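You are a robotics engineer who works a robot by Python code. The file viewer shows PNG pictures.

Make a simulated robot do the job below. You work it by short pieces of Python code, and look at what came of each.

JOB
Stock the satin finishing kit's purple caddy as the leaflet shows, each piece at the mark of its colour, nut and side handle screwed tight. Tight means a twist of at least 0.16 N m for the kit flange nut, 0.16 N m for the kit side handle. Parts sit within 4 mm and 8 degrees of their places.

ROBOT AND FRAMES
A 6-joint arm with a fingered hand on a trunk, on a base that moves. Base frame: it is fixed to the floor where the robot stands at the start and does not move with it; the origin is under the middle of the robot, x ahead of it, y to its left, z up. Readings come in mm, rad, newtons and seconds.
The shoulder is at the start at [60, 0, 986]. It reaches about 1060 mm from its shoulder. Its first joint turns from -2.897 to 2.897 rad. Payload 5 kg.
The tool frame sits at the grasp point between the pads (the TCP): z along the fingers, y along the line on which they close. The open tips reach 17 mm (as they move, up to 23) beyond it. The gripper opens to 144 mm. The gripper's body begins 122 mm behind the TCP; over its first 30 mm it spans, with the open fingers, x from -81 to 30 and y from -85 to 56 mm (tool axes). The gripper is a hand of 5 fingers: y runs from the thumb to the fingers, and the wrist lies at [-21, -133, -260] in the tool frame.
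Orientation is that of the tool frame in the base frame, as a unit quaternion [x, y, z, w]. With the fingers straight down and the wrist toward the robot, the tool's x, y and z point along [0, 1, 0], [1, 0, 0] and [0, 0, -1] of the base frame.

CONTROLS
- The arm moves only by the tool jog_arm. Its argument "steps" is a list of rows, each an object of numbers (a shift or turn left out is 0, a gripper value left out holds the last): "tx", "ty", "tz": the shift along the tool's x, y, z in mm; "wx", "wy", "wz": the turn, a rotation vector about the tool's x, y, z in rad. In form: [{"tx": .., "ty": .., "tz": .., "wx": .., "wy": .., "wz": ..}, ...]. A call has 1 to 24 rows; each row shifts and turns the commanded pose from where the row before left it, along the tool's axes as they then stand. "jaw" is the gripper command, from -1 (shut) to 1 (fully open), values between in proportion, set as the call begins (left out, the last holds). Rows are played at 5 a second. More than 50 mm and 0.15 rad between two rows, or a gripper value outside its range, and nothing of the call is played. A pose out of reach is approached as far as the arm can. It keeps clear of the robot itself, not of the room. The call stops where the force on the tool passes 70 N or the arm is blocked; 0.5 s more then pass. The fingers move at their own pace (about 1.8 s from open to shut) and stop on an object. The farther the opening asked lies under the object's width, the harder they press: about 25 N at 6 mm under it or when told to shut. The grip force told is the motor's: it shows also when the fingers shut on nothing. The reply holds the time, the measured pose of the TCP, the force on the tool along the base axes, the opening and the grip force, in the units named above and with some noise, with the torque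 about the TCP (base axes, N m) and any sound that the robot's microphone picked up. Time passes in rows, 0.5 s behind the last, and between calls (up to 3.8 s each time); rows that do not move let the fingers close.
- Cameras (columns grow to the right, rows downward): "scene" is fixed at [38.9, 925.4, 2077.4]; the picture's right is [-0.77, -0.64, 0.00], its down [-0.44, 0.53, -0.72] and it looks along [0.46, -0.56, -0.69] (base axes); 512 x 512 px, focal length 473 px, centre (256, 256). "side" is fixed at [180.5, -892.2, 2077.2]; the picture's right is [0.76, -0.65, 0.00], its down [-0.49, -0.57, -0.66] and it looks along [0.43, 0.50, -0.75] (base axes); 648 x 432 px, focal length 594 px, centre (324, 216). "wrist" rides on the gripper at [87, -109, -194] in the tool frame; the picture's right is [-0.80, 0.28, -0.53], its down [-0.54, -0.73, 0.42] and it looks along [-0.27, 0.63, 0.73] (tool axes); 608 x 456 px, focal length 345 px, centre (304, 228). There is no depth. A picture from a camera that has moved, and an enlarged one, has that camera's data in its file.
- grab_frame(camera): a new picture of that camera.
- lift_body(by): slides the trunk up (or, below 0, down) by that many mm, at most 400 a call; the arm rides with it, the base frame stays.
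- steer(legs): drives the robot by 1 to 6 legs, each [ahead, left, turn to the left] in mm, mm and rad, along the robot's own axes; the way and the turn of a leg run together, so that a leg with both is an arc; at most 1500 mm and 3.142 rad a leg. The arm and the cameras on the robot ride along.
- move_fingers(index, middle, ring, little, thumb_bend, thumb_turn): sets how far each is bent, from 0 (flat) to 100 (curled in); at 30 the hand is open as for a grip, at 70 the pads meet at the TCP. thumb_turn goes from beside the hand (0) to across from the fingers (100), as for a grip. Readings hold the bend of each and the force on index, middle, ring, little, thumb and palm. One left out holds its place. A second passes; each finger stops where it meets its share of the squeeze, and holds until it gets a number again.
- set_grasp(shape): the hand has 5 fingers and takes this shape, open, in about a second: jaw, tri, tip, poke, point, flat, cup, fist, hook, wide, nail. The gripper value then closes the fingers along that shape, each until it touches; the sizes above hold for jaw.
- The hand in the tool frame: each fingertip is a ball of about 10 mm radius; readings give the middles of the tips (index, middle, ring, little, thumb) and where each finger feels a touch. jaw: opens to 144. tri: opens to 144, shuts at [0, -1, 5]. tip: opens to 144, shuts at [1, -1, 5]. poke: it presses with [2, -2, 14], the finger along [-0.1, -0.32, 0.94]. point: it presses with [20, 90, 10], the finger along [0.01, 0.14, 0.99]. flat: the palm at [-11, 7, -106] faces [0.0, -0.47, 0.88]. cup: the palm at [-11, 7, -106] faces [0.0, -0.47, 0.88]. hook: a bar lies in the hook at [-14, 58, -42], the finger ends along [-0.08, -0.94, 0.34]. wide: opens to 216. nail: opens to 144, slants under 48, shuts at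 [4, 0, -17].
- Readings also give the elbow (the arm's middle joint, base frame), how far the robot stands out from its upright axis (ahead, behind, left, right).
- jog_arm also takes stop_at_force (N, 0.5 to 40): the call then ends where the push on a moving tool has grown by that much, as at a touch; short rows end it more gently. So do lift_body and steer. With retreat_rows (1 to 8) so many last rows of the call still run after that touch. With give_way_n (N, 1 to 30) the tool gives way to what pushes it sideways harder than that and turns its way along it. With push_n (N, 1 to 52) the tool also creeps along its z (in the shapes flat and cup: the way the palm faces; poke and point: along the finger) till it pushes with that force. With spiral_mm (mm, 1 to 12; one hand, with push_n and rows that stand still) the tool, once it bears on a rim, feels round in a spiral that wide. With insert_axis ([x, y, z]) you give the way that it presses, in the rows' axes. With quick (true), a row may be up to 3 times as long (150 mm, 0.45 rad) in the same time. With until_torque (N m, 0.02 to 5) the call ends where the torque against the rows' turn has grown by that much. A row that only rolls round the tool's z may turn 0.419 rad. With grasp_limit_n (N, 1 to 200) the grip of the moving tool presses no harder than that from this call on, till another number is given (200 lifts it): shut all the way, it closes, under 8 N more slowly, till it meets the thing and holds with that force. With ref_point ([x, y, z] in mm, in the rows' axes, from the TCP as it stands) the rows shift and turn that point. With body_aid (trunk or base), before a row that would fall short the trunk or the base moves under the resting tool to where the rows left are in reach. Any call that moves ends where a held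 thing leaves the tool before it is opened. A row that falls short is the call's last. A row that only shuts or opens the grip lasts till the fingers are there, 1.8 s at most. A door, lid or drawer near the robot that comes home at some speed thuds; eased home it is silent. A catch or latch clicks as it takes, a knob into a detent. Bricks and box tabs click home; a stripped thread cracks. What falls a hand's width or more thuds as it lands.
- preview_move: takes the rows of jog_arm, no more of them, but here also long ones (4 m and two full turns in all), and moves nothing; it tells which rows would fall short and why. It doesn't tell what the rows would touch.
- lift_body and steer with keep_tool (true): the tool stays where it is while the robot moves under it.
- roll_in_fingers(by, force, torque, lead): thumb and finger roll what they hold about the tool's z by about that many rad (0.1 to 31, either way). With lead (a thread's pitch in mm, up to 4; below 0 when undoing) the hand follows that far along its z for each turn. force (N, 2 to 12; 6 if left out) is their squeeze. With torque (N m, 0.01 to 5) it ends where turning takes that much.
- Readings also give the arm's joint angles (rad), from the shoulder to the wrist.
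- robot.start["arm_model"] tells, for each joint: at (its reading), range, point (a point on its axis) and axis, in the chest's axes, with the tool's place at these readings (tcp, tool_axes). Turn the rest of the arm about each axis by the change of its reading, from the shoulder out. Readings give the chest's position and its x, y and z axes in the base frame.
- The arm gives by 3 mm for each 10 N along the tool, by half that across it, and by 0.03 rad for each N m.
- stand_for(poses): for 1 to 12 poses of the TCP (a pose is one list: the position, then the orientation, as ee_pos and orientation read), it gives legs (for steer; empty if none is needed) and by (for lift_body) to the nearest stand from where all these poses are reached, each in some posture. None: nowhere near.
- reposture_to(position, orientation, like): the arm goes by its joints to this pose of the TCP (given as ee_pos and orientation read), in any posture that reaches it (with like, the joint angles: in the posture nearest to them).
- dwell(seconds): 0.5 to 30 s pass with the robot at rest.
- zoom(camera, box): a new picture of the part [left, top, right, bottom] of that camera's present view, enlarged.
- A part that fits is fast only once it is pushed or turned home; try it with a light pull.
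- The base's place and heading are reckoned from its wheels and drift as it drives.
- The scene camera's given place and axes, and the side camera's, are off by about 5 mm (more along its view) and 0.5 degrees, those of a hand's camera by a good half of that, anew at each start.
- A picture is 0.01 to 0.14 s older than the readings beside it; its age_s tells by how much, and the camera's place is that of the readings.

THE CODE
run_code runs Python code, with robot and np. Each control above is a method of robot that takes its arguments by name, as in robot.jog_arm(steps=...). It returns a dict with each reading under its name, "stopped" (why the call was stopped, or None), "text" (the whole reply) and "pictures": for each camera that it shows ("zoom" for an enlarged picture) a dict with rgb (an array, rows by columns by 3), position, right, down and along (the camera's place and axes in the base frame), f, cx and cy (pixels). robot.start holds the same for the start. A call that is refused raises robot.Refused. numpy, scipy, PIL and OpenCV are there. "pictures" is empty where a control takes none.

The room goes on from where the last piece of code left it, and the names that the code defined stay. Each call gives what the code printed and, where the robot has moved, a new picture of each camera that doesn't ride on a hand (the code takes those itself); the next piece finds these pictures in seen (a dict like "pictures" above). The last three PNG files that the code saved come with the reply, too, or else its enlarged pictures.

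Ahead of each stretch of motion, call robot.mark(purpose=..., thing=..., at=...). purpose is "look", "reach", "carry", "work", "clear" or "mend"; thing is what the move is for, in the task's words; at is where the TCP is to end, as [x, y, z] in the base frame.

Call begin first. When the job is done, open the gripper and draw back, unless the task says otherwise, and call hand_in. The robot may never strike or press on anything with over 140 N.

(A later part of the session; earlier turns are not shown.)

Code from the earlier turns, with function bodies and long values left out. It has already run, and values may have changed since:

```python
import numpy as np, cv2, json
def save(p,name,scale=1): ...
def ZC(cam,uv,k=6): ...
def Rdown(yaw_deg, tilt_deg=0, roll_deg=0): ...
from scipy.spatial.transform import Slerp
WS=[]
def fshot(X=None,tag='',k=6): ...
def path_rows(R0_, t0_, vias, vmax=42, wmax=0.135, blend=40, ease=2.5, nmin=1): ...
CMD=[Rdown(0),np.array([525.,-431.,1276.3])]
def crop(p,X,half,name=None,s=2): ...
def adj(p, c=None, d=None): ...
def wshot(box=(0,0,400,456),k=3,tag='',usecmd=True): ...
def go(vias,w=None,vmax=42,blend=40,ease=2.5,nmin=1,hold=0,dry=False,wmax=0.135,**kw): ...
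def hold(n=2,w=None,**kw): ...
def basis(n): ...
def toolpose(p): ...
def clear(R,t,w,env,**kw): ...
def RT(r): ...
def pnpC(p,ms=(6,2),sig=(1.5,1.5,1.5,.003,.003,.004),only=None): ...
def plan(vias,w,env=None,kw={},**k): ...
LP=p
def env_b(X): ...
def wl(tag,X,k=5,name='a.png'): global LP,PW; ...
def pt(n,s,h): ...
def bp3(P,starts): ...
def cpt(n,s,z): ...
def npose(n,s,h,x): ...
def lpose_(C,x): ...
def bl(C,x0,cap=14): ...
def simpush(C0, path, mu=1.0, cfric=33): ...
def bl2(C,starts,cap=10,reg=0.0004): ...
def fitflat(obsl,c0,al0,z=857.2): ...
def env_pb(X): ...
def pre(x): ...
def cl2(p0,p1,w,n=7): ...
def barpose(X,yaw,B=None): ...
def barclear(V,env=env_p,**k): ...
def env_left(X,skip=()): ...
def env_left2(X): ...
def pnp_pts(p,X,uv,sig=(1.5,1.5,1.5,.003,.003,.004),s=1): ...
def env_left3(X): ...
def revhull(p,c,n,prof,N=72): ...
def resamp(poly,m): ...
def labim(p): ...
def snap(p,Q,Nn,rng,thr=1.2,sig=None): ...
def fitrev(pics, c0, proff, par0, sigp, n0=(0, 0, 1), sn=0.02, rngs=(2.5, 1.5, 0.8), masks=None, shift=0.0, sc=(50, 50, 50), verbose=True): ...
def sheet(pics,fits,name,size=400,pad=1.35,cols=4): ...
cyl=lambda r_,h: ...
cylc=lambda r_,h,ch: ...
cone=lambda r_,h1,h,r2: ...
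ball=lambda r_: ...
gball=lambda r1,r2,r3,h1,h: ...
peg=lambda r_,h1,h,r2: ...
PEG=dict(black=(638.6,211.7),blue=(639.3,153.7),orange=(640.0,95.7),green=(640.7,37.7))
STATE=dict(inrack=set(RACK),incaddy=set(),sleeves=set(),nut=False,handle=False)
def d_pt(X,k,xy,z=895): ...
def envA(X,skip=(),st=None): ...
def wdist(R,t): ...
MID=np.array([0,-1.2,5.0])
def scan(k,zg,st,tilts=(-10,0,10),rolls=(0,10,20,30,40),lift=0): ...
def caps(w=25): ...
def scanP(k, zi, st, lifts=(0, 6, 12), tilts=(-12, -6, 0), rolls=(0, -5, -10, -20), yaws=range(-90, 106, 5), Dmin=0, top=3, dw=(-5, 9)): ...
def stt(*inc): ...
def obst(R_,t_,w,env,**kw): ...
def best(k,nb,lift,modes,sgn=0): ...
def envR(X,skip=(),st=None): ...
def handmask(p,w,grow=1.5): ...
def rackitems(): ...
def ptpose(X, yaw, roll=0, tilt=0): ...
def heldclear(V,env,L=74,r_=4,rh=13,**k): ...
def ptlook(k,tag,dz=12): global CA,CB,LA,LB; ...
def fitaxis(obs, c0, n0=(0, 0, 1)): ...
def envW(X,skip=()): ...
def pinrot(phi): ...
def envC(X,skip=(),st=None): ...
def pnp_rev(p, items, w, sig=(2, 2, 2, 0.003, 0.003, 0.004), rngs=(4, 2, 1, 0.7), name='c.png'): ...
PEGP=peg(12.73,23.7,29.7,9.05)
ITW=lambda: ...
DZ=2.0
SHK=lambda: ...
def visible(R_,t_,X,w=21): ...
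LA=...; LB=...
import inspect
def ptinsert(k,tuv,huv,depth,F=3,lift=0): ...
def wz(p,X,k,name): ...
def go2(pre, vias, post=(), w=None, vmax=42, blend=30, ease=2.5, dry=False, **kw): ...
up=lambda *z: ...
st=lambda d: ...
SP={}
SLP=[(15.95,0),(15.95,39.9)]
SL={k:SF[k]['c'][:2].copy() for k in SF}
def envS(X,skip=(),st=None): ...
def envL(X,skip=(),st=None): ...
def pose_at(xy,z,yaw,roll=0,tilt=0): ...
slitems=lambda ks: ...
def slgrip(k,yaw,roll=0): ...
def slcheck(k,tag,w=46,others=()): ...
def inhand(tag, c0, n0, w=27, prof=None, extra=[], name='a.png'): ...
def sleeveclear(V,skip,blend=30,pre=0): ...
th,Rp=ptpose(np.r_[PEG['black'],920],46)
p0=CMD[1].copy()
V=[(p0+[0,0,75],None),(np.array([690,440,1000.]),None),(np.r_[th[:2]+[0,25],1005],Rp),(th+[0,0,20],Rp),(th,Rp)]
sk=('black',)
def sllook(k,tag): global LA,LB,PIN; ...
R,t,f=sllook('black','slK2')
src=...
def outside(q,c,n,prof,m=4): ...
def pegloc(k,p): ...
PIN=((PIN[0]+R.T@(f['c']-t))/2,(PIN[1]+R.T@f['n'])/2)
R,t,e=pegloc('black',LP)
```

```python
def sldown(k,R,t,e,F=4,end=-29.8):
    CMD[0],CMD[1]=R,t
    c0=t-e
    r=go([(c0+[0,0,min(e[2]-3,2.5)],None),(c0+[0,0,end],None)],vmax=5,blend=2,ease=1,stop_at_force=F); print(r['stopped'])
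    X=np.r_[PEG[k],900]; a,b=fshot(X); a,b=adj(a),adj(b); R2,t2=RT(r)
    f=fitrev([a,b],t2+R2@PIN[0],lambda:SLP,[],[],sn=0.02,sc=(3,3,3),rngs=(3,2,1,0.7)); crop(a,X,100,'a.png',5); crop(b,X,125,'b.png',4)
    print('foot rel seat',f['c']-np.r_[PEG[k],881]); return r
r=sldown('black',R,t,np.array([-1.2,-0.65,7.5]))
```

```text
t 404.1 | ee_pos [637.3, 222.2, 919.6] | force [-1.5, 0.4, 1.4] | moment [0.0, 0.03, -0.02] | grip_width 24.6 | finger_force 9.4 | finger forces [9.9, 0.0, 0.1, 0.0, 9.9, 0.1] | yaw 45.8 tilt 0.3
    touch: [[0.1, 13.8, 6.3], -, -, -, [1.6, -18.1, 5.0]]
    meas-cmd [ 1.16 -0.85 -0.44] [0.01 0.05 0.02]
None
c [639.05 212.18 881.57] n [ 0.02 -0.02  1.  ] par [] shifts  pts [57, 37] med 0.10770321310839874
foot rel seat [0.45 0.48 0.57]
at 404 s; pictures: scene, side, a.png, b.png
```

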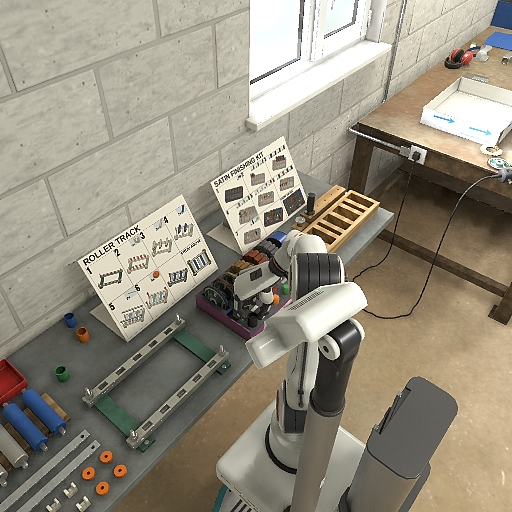

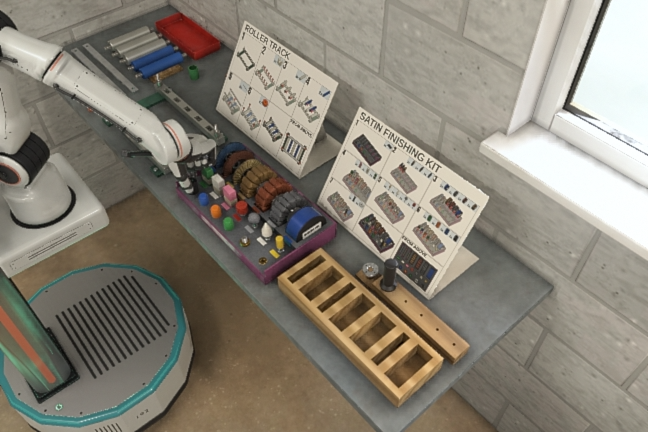

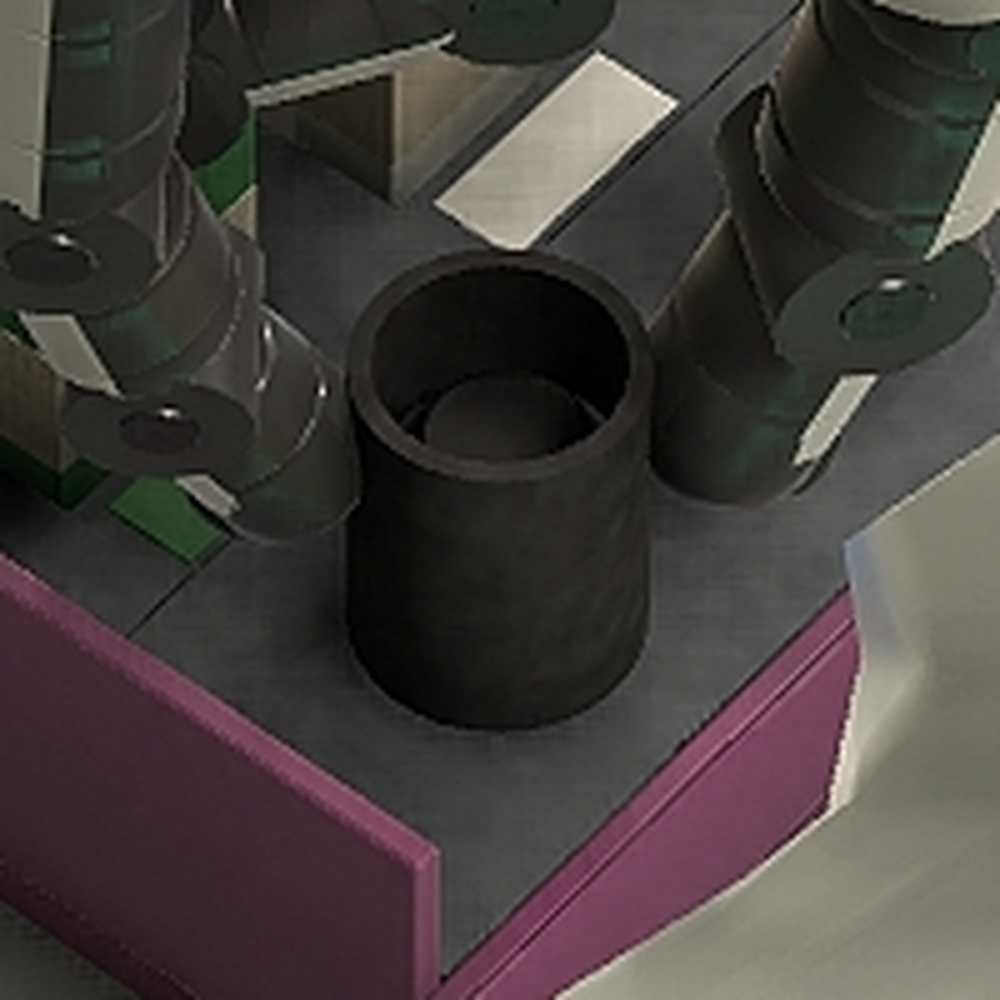

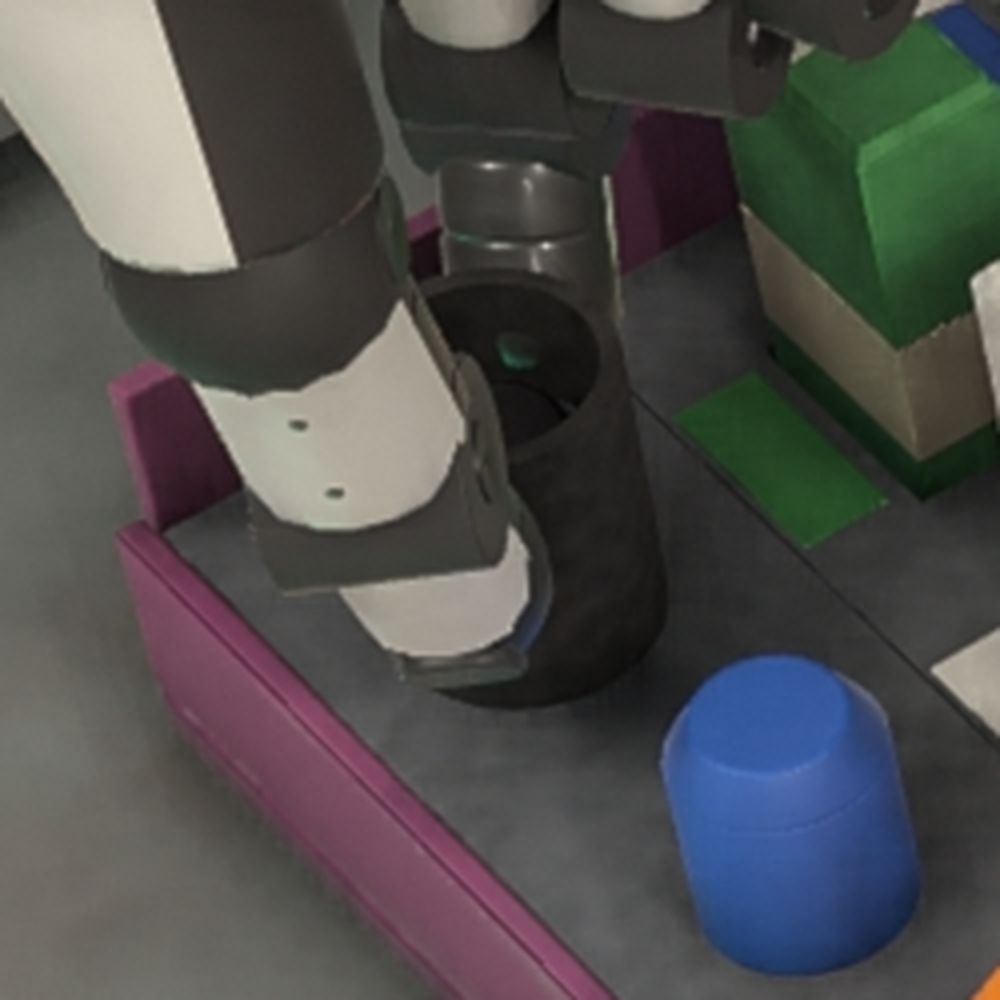

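```python
robot.mark(purpose='clear',thing='black sleeve',at=[639,212,975])
r=hold(2,w=38); STATE['sleeves'].add('black')
assert max(r['finger forces'])<0.8
p0=CMD[1].copy(); tg,Rr=slgrip('green',36)
V=[(p0+[0,0,62],None),(np.array([700,400,1005.]),Rdown(44)),(np.r_[tg[:2]-[30,35],985],Rr),(tg+[0,0,32],Rr)]
c=plan(V,38,envS,blend=35); go(V,dry=True,blend=35)
if c>1:
    robot.mark(purpose='reach',thing='green sleeve',at=[round(x) for x in tg])
    r=go2(up(6,12),V,blend=35)
    R,t,h=slcheck('green','slG0',38)
```

```text
t 405.8 | ee_pos [637.5, 222.0, 919.9] | force [-0.9, -0.6, 0.3] | moment [-0.02, -0.03, -0.03] | grip_width 36.1 | finger_force 0.0 | finger forces [0.0, 0.1, 0.0, 0.1, 0.0, 0.0] | yaw 45.8 tilt 0.5
    mean force: [-0.32, 0.26, -0.11]
clear [3, 5, 21, 47, 59, 72, 62, 72, 97, 101, 97, 95, 91, 86, 89, 77, 50, 27, 18] min 2.7 peg_black th0
18 rows; every row is in reach
fingertips at the last pose, as now bent (base frame): [[967.0, 735.0, 912.0], [945.0, 704.0, 986.0], [956.0, 683.0, 998.0], [964.0, 668.0, 1006.0], [919.0, 700.0, 914.0]]
t 410.9 | ee_pos [942.3, 714.4, 918.5] | force [1.7, -0.2, 0.1] | moment [-0.03, 0.0, -0.02] | grip_width 36.0 | finger_force 0.1 | finger forces [0.0, 0.0, 0.0, 0.0, 0.0, 0.0] | yaw 36.1 tilt 0.2
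    meas-cmd [-0.51 -0.86  0.5 ] [-0.15 -0.05  0.13]
d [-1.    0.26 -0.21] [0.01 0.02 0.  ] pts [47] med 0.0658378602765743
true-cmd [-1.03  0.14  1.02] [-0.14 -0.04  0.25]
grip point in tool [-0.62 -0.42 38.02] want [ 0.  -1.2  5. ]
at 411 s; pictures: scene, side, c.png
```

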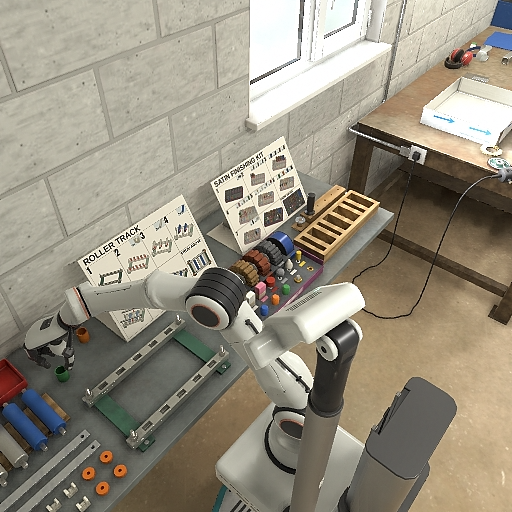

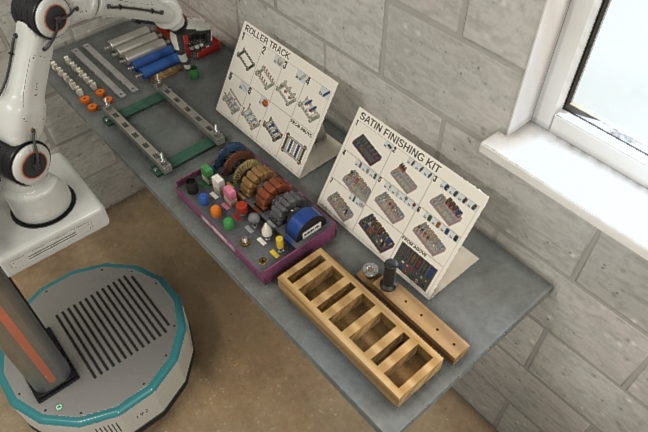

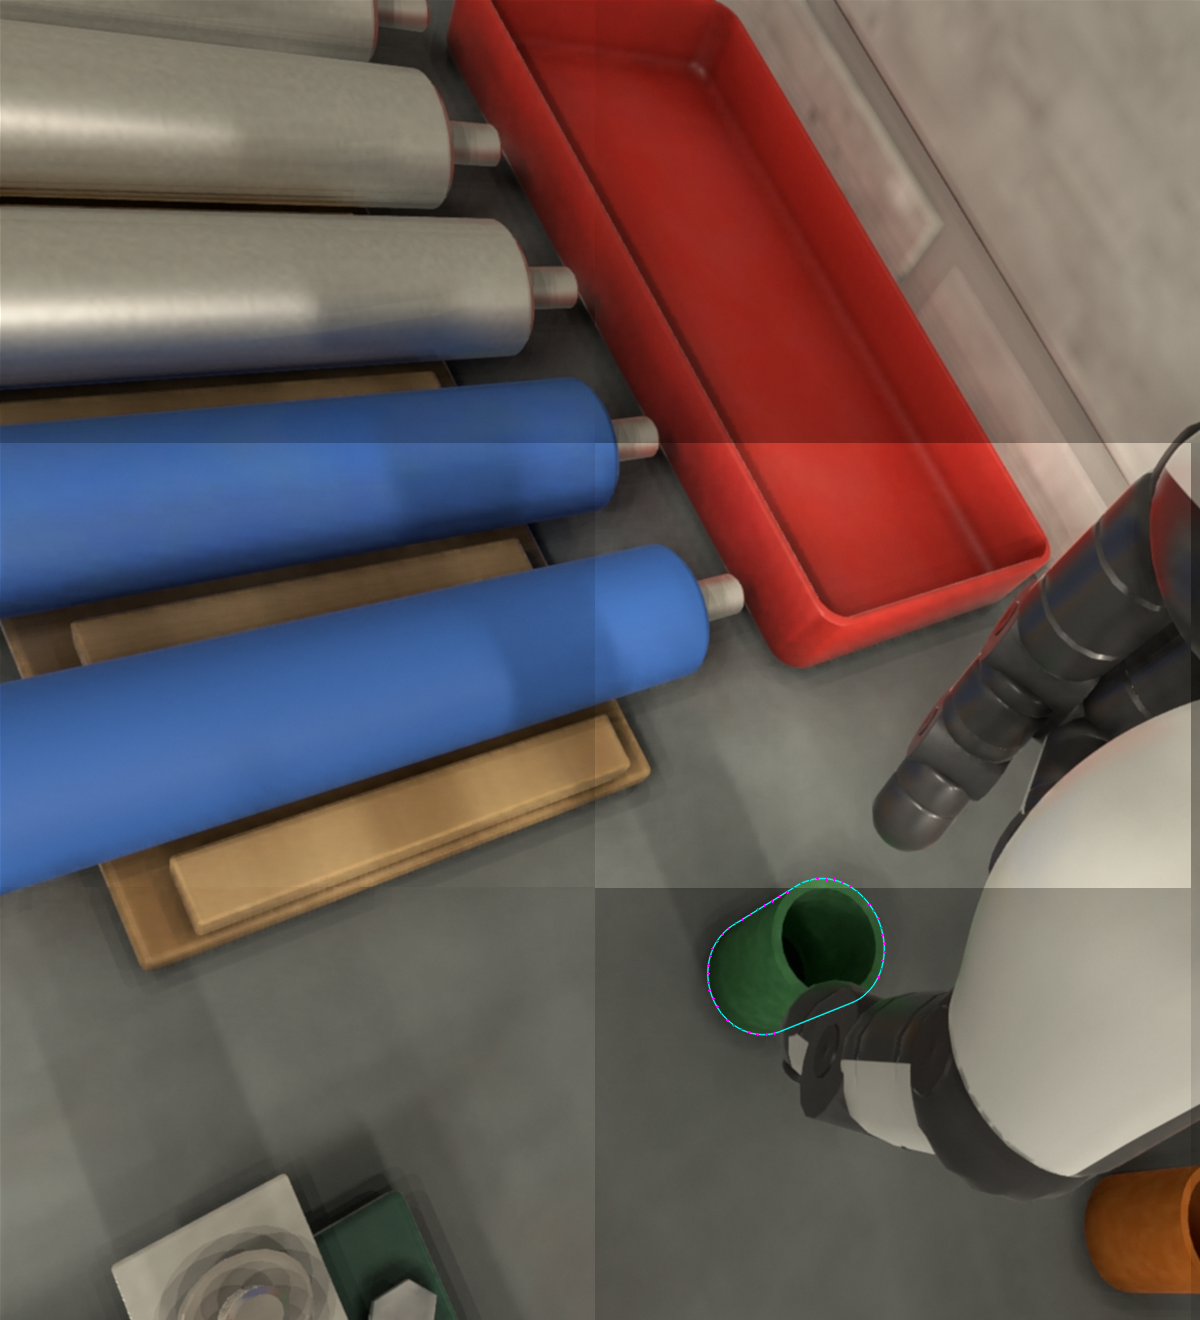

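```python
def slpick(k,R,t,tg,Rr,tag,w=45):
    global PIN
    CMD[0],CMD[1]=R,t
    go([(tg+[0,0,18],Rr),(tg,Rr)],w=w,vmax=12,blend=6,ease=1.5)
    R,t,h=slcheck(k,tag,w); CMD[0],CMD[1]=R,t; e=h-MID
    if np.abs(e[:2]).max()>2.5: print('off centre; not closed'); return False
    if np.abs(e).max()>1.0: go([(t+R@e,None)],w=0,vmax=4,hold=3,grasp_limit_n=10)
    else: hold(3,w=0,grasp_limit_n=10)
    R,t=CMD; PIN=inhand(tag+'h',R.T@(np.r_[SL[k],847.2]-t),R.T@[0,0,1.]); print(R.T@(np.r_[SL[k],847.2]-t)); return True
slpick('green',R,t,tg,Rr,'slG1')
pf=robot.grab_frame(camera='wrist')['pictures']['wrist']; save(pf,'b.png',2)
```

```text
t 412.2 | ee_pos [942.9, 716.5, 884.6] | force [0.9, 0.3, 0.0] | moment [0.0, -0.02, -0.01] | grip_width 41.7 | finger_force 0.1 | finger forces [0.0, 0.0, 0.0, 0.1, 0.1, 0.0] | yaw 35.8 tilt 0.2
    meas-cmd [ 0.1   1.24 -1.4 ] [ 0.05 -0.15 -0.18]
d [-1.04  0.1   0.06] [-0.01  0.01  0.  ] pts [36] med 0.04417261005989728
true-cmd [-0.05  2.19 -1.12] [ 0.05 -0.19 -0.14]
grip point in tool [-1.8  -2.46  3.87] want [ 0.  -1.2  5. ]
t 413.4 | ee_pos [941.8, 714.9, 886.2] | force [-0.8, -1.1, 0.3] | moment [-0.01, 0.03, -0.02] | grip_width 25.7 | finger_force 9.6 | finger forces [10.0, 0.0, 0.0, 0.0, 9.9, 0.0] | yaw 35.9 tilt 0.3
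    mean force: [0.05, 0.14, 0.14] / touch: [[-0.6, 13.7, 5.4], -, -, -, [1.9, -18.0, 4.0]]
    meas-cmd [-0.98 -0.34  0.2 ] [-0.06 -0.07  0.01]
c [948.72 702.68 847.14] n [-0.   -0.01  1.  ] par [] shifts  pts [39] med 0.029155479349205406
in tool [ 0.52 -1.28 39.58] [-0.01 -0.   -1.  ]
[ 0.04 -1.3  38.8 ]
at 413 s; pictures: scene, side, c.png, a.png, b.png
```

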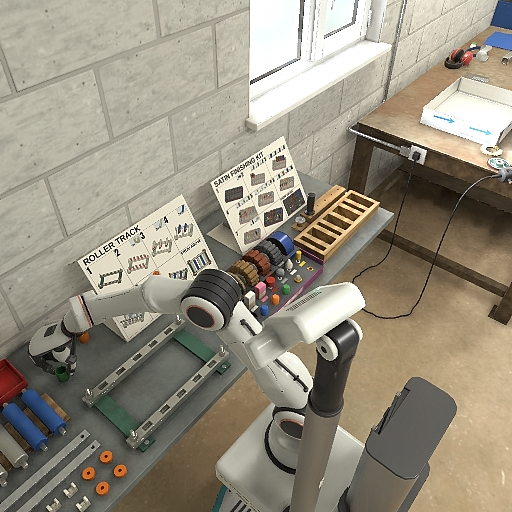

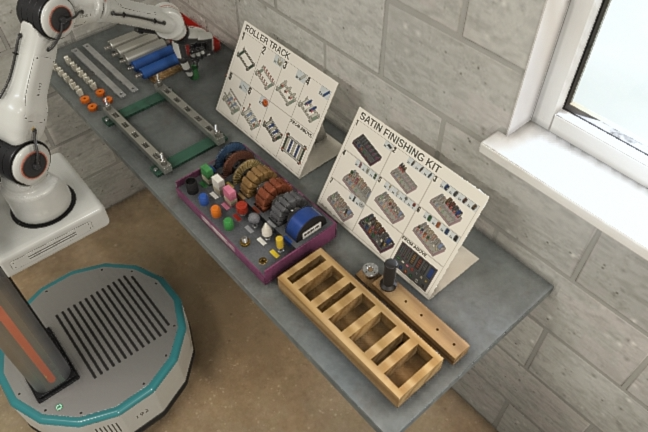

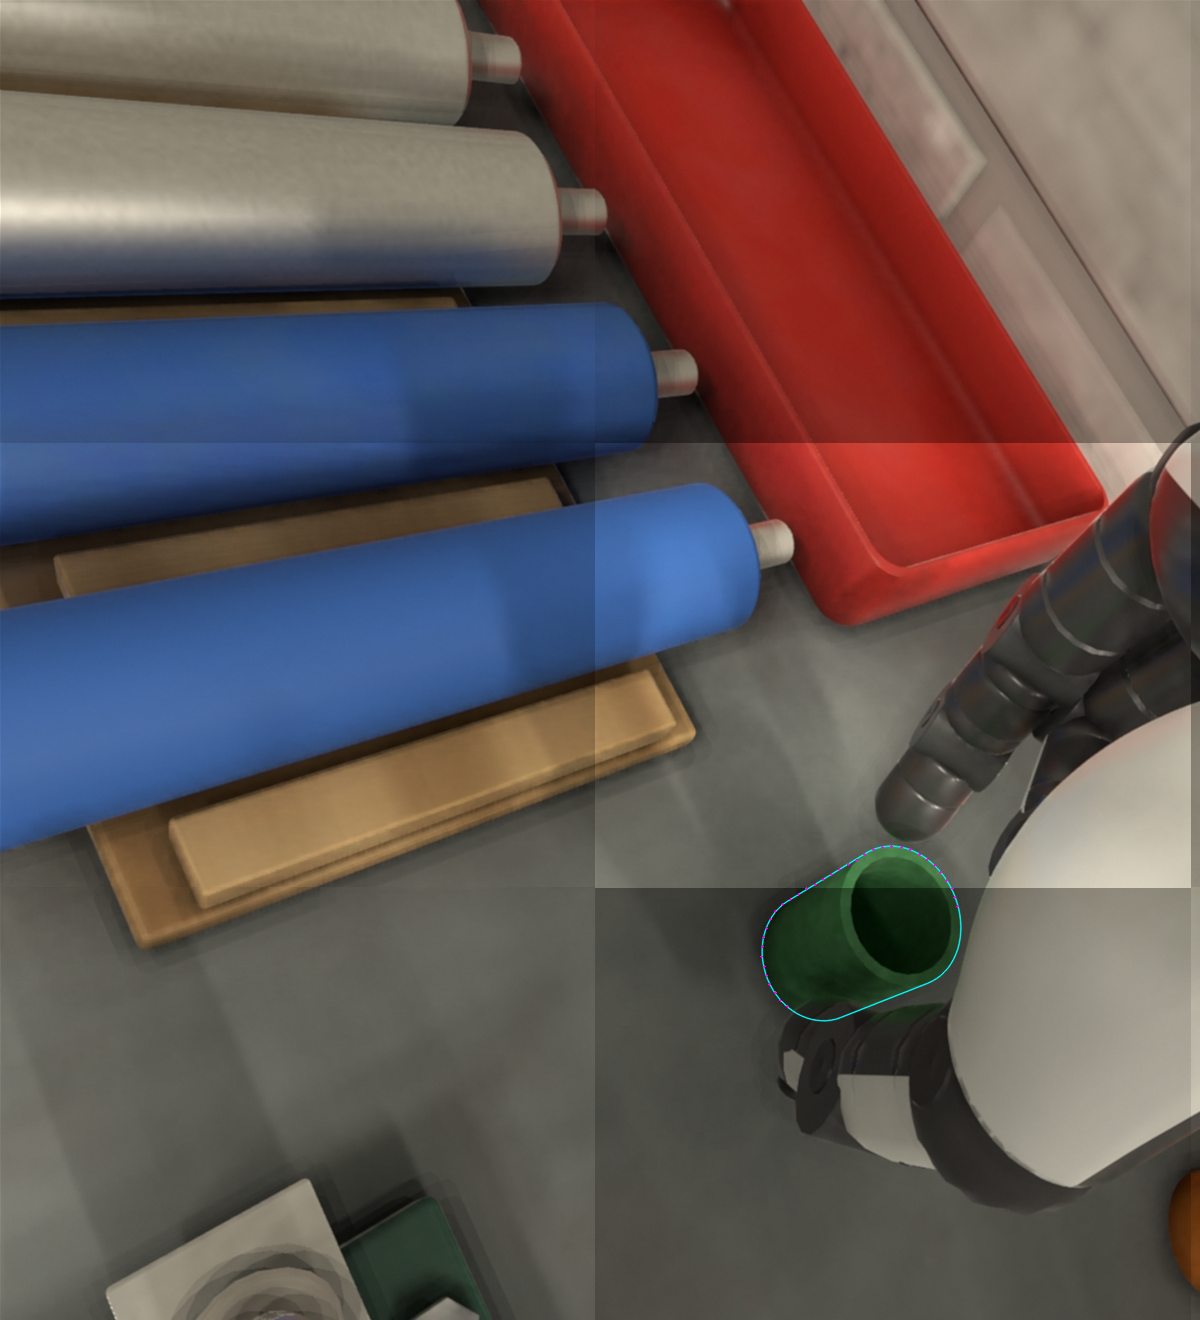

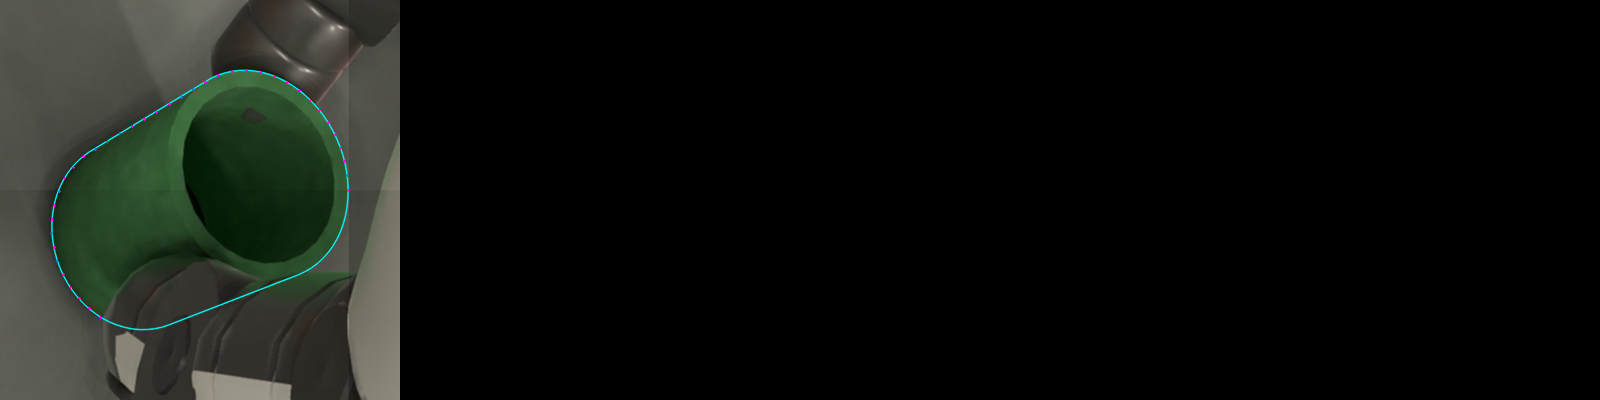

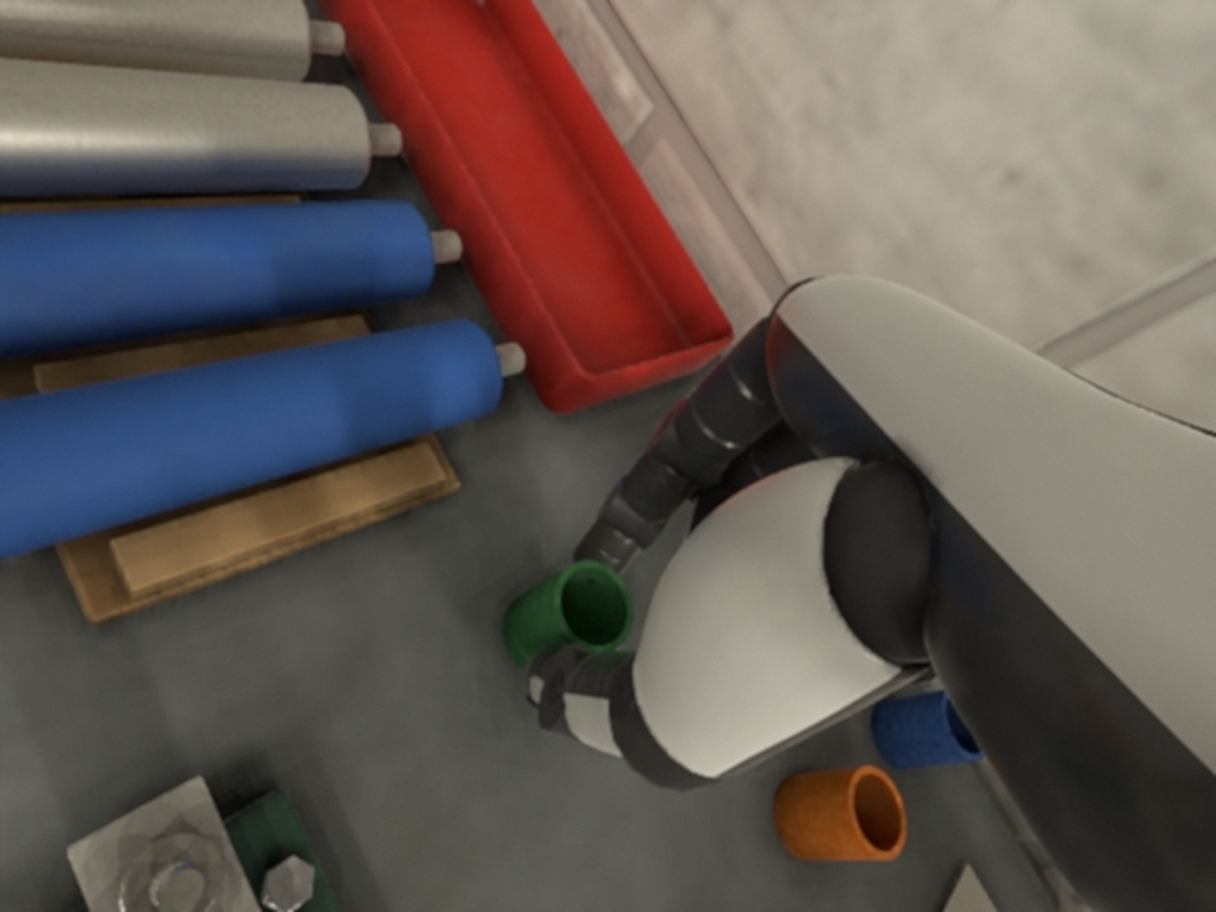

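```python
pw=ZC('wrist',(440,390),4); pw['r']=WS[-1]['r']; pw['cam']='wrist'
for k_ in('position','right','down','along','tool'): pw[k_]=WS[-1][k_]
pw['d']=WS[-2]['d']; q=adj(pw); labim(q)
for k in('orange','blue'):
    f=fitrev([q,SP[k][0]],np.r_[SL[k],847.2],lambda:SLP,[],[],sn=1e-3,rngs=(2,1.5,0.8),sc=(5,5,1),masks=[(lambda U:U[:,0]<395) if k=='blue' else None,None]); sheet([q,SP[k][0]],[f],'b.png')
th,Rp=ptpose(np.r_[PEG['green'],921],48); p0=CMD[1].copy()
V=[(p0+[0,0,70],None),(np.array([820,560,1010.]),Rdown(40)),(np.array([660,260,1015.]),Rdown(46)),(np.r_[th[:2]+[0,25],1012],Rp),(th+[0,0,20],Rp),(th,Rp)]
sk=('green',); c=plan(V,25,envS,kw=dict(skip=sk),blend=35); sleeveclear(V,sk,35); rows,_,_=go(V,dry=True,blend=35)
assert c>10 and len(rows)<=24
robot.mark(purpose='carry',thing='green sleeve',at=[round(x) for x in th-[0,0,39]])
r=go(V,blend=35)
def sllook(k,tag):
    global LA,LB,PIN,LP
    LP=wshot((0,0,400,440),3,tag,usecmd=False); pnpC(LP); X=np.r_[PEG[k],912]; a,b=fshot(X); LA,LB=adj(a),adj(b)
    o=inhand(tag+'h',PIN[0],PIN[1],name='a.png'); PIN=((PIN[0]+o[0])/2,o[1])
    R,t,e=pegloc(k,LP); es=[e]
    for nm,pp in(('scene',LA),('side',LB)):
        f2=fitrev([pp],t+R@PIN[0],lambda:SLP,[],[],n0=R@PIN[1],sn=0.005,sc=(3,3,0.3),rngs=(2,1,0.7),verbose=False); es.append(f2['c']-np.r_[PEG[k],911]); print(nm,es[-1],len(f2['ob'][0]))
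    crop(LA,X,85,'a.png',6); crop(LB,X,125,'b.png',4); return R,t,es
R,t,es=sllook('green','slG2')
```

```text
c [1020.03  580.72  846.02] n [ 0. -0.  1.] par [] shifts  pts [60, 60] med 0.10982132196890937
c [1101.28  571.14  845.42] n [-0. -0.  1.] par [] shifts  pts [28, 60] med 0.1116054212126578
clear [20, 29, 43, 74, 80, 85, 92, 103, 109, 110, 111, 113, 99, 86, 89, 76, 73, 64, 65, 64, 65, 55, 44, 33] min 19.9 bench th0
held [-2, 11, 40, 65, 75, 68, 71, 81, 86, 87, 89, 88, 85, 74, 67, 59, 44, 43, 44, 45, 46, 47, 23, 11]
23 rows; every row is in reach
fingertips at the last pose, as now bent (base frame): [[654.0, 65.0, 955.0], [647.0, 37.0, 1035.0], [661.0, 19.0, 1045.0], [672.0, 7.0, 1054.0], [624.0, 29.0, 958.0]]
t 419.2 | ee_pos [642.1, 47.3, 963.1] | force [0.1, 0.5, -0.1] | moment [0.01, 0.0, 0.02] | grip_width 24.7 | finger_force 9.8 | finger forces [10.3, 0.1, 0.1, 0.0, 10.2, 0.0] | yaw 48.1 tilt 0.5
    touch: [[-0.1, 13.7, 6.3], -, -, -, [1.5, -17.0, 3.2]]
    meas-cmd [ 3.18 -2.02  2.52] [0.04 0.06 0.14]
marks {'rt03': 0.0, 'rt04': 0.0, 'rt05': 0.0, 'rt14': 0.0, 'tag_white': 0.0, 'tag_pink': 0.0} d [-0.52  0.11  0.07] [-0.    0.01  0.03]
c [645.07  36.37 923.48] n [-0.  0.  1.] par [] shifts  pts [38] med 0.030651721358624002
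in tool [ 0.17 -1.26 39.33] [-0.01 -0.   -1.  ]
d [-0.78  0.21 -0.13] [0.   0.01 0.  ] pts [38] med 0.06315212526365126
true-cmd [ 3.31 -0.89  2.06] [0.01 0.08 0.21]
foot rel peg top [ 3.4  -0.99 12.19] axis [-0.  0.  1.]
scene [ 3.51 -1.17 12.19] 58
side [ 3.52 -1.18 12.2 ] 38
at 419 s; pictures: scene, side, c.png, a.png, b.png
```

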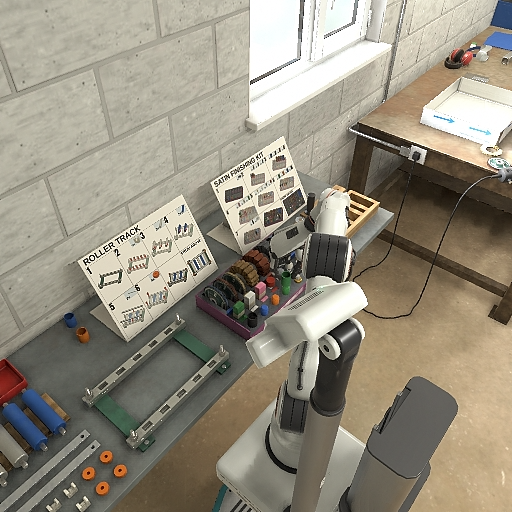

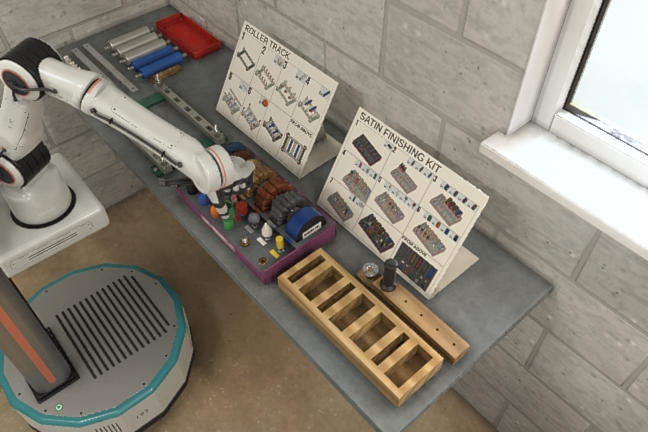

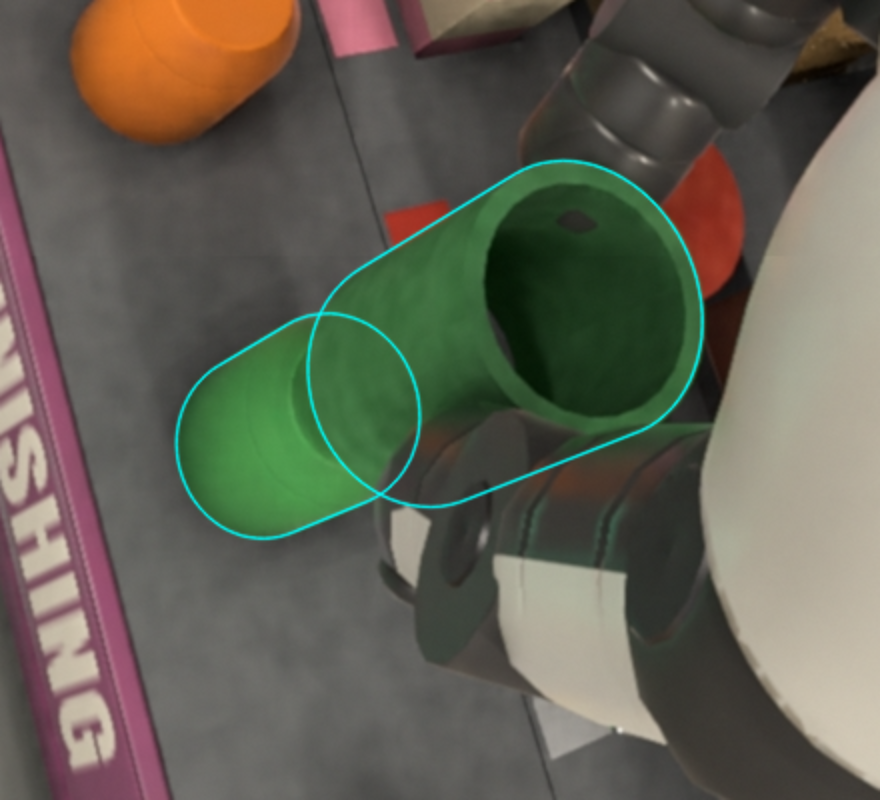

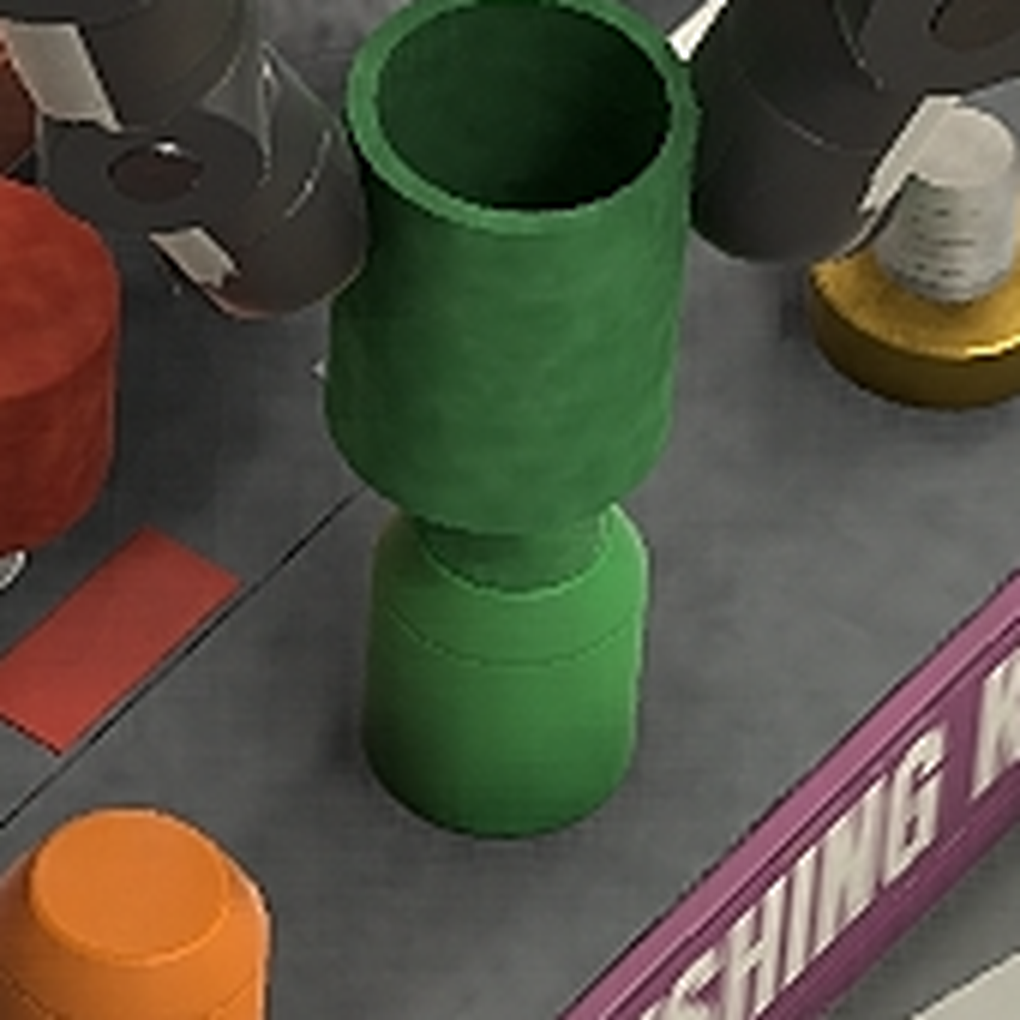

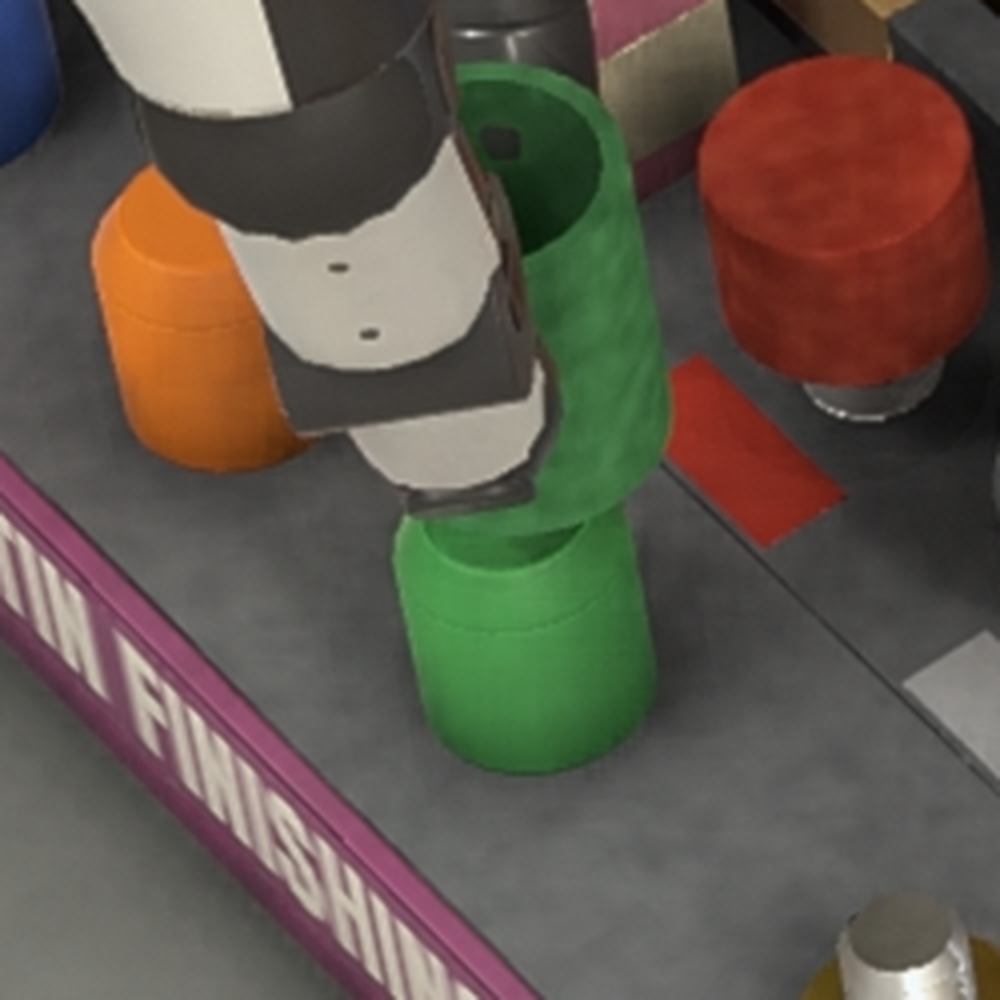

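```python
r=sldown('green',R,t,np.mean(es,0),end=-29.5)
```

```text
t 421.4 | ee_pos [637.5, 51.1, 919.4] | force [0.5, -0.2, 1.3] | moment [-0.01, 0.04, -0.02] | grip_width 24.7 | finger_force 10.3 | finger forces [10.2, 0.0, 0.0, 0.1, 10.3, 0.1] | yaw 48.1 tilt 0.5
    touch: [[0.0, 15.3, 6.5], -, -, -, [0.6, -16.1, 3.9]]
    meas-cmd [-1.24  1.57 -1.55] [ 0.03 -0.01 -0.07]
None
c [640.46  38.31 881.08] n [-0.  0.  1.] par [] shifts  pts [57, 41] med 0.072900086246456
foot rel seat [-0.24  0.61  0.08]
at 421 s; pictures: scene, side, a.png, b.png
```

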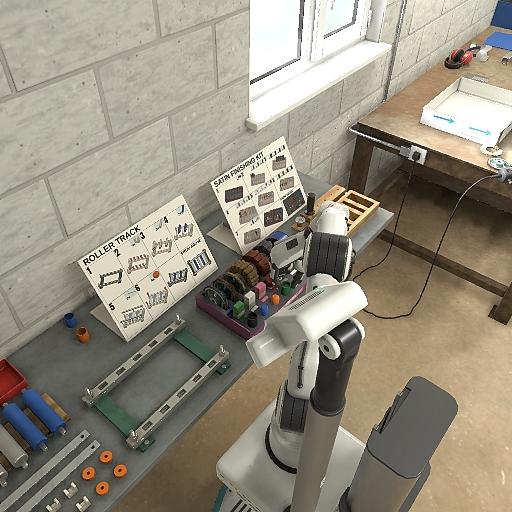

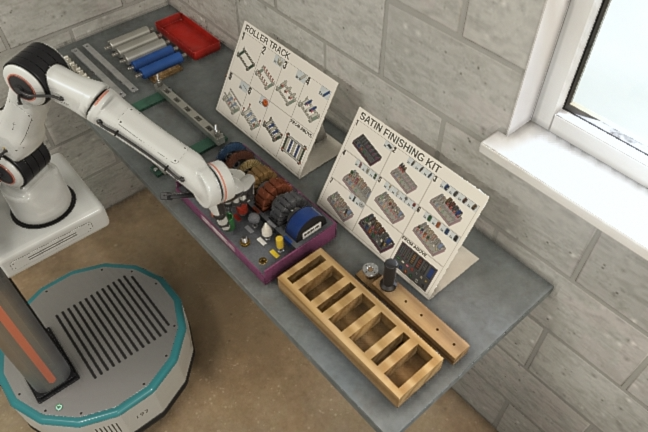

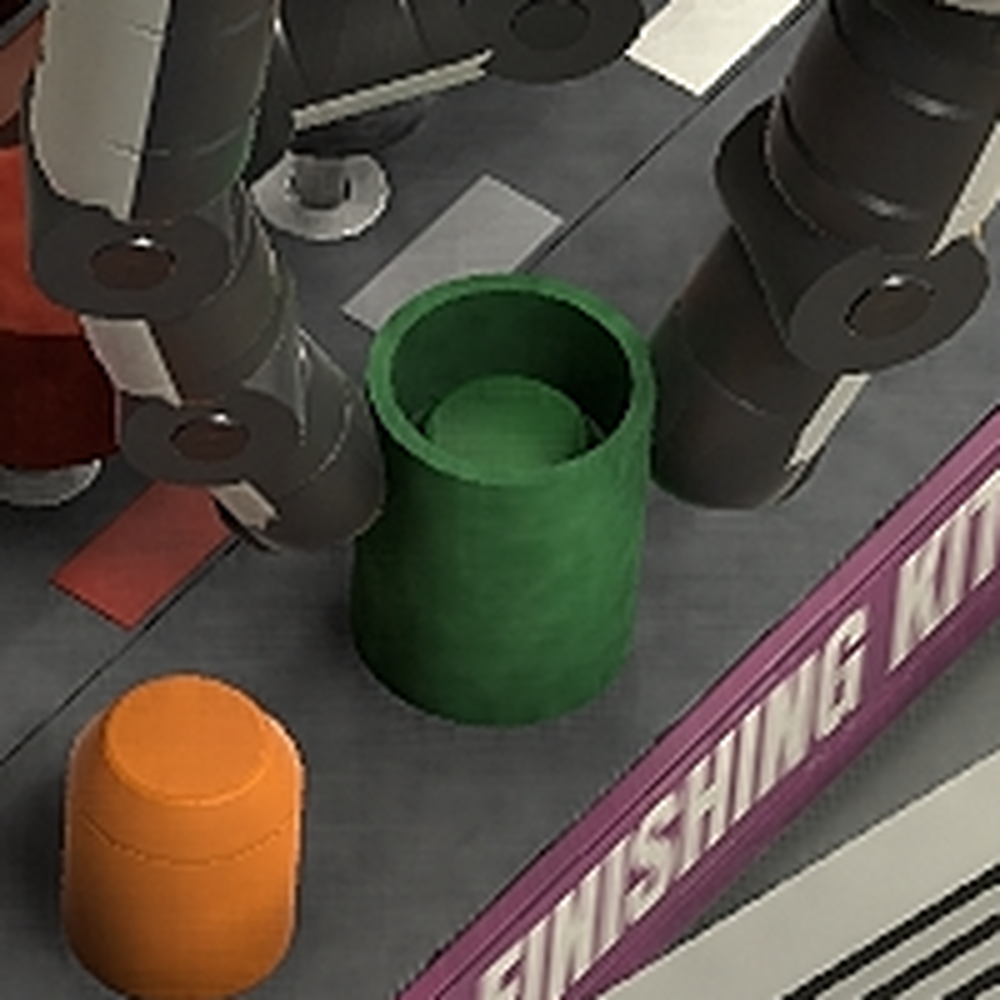

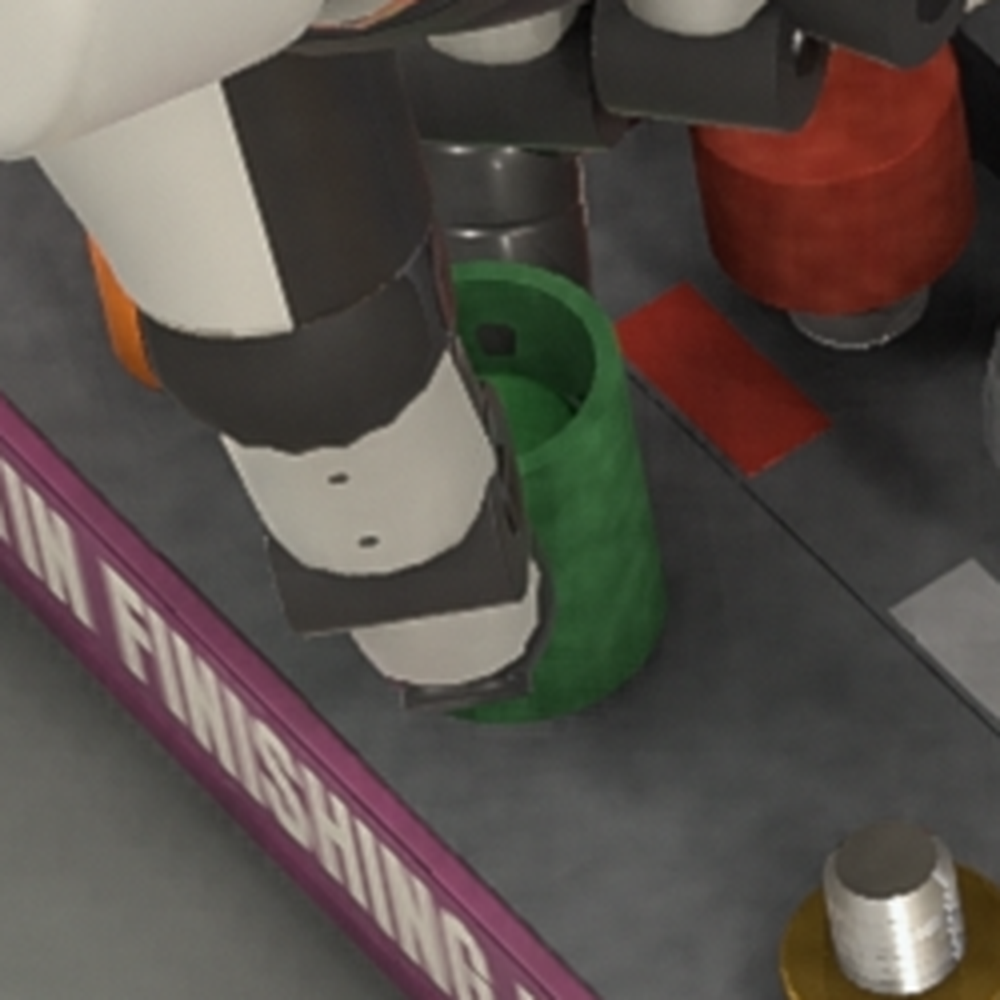

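```python
robot.mark(purpose='clear',thing='green sleeve',at=[640,38,980])
r=hold(2,w=38); STATE['sleeves'].add('green'); CMD[1]=CMD[1]+[-0.3,0.8,-1]
SL['orange']=np.array([1019.3,580.9]); SL['blue']=np.array([1100.2,571.4])
p0=CMD[1].copy(); tg,Rr=slgrip('orange',30,-14)
V=[(p0+[0,0,66],None),(np.array([680,300,1010.]),Rdown(44,0,-4)),(np.array([860,590,1000.]),Rdown(34,0,-12)),(np.r_[tg[:2]+[-25,22],965],Rr),(tg+[0,0,32],Rr)]
c=plan(V,38,envS,blend=45); rows,_,_=go2(up(6,12),V,dry=True,blend=45)
plan(V+[(tg,Rr)],45,envS,kw=dict(skip=('orange','peg_green')),blend=45)
for k in (0,8,16,24,32): print(k,clear(Rr,tg+[0,0,k]+Rr[:,2]*DZ,45,lambda X:{a:b for a,b in envL(X,skip=('orange',)).items() if a!='bench'}))
```

```text
t 423.3 | ee_pos [637.4, 51.2, 919.5] | force [-0.7, 0.3, 0.1] | moment [0.01, -0.01, 0.0] | grip_width 35.3 | finger_force 0.0 | finger forces [0.0, 0.1, 0.0, 0.0, 0.0, 0.0] | yaw 48.1 tilt 0.5
    mean force: [0.06, -0.07, 0.06]
clear [2, 4, 27, 40, 44, 46, 50, 60, 65, 83, 82, 92, 102, 104, 102, 100, 98, 84, 62, 52, 43, 28, 18] min 2.2 peg_green th0
24 rows; every row is in reach
fingertips at the last pose, as now bent (base frame): [[1040.0, 608.0, 911.0], [1008.0, 595.0, 986.0], [1014.0, 576.0, 1003.0], [1020.0, 562.0, 1014.0], [989.0, 577.0, 913.0]]
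clear [8, 11, 28, 39, 43, 46, 50, 59, 64, 79, 81, 88, 100, 104, 103, 101, 98, 88, 66, 54, 45, 40, 28, 19] min 8.4 bar_pink idx1
0 (np.float64(24.855599098638976), 'RT', 19)
8 (np.float64(25.903262714223594), 'RT', 19)
16 (np.float64(27.143958468066476), 'RT', 19)
24 (np.float64(28.21535338096528), 'RT', 19)
32 (np.float64(29.435013984964), 'RT', 19)
at 423 s; pictures: scene, side
```

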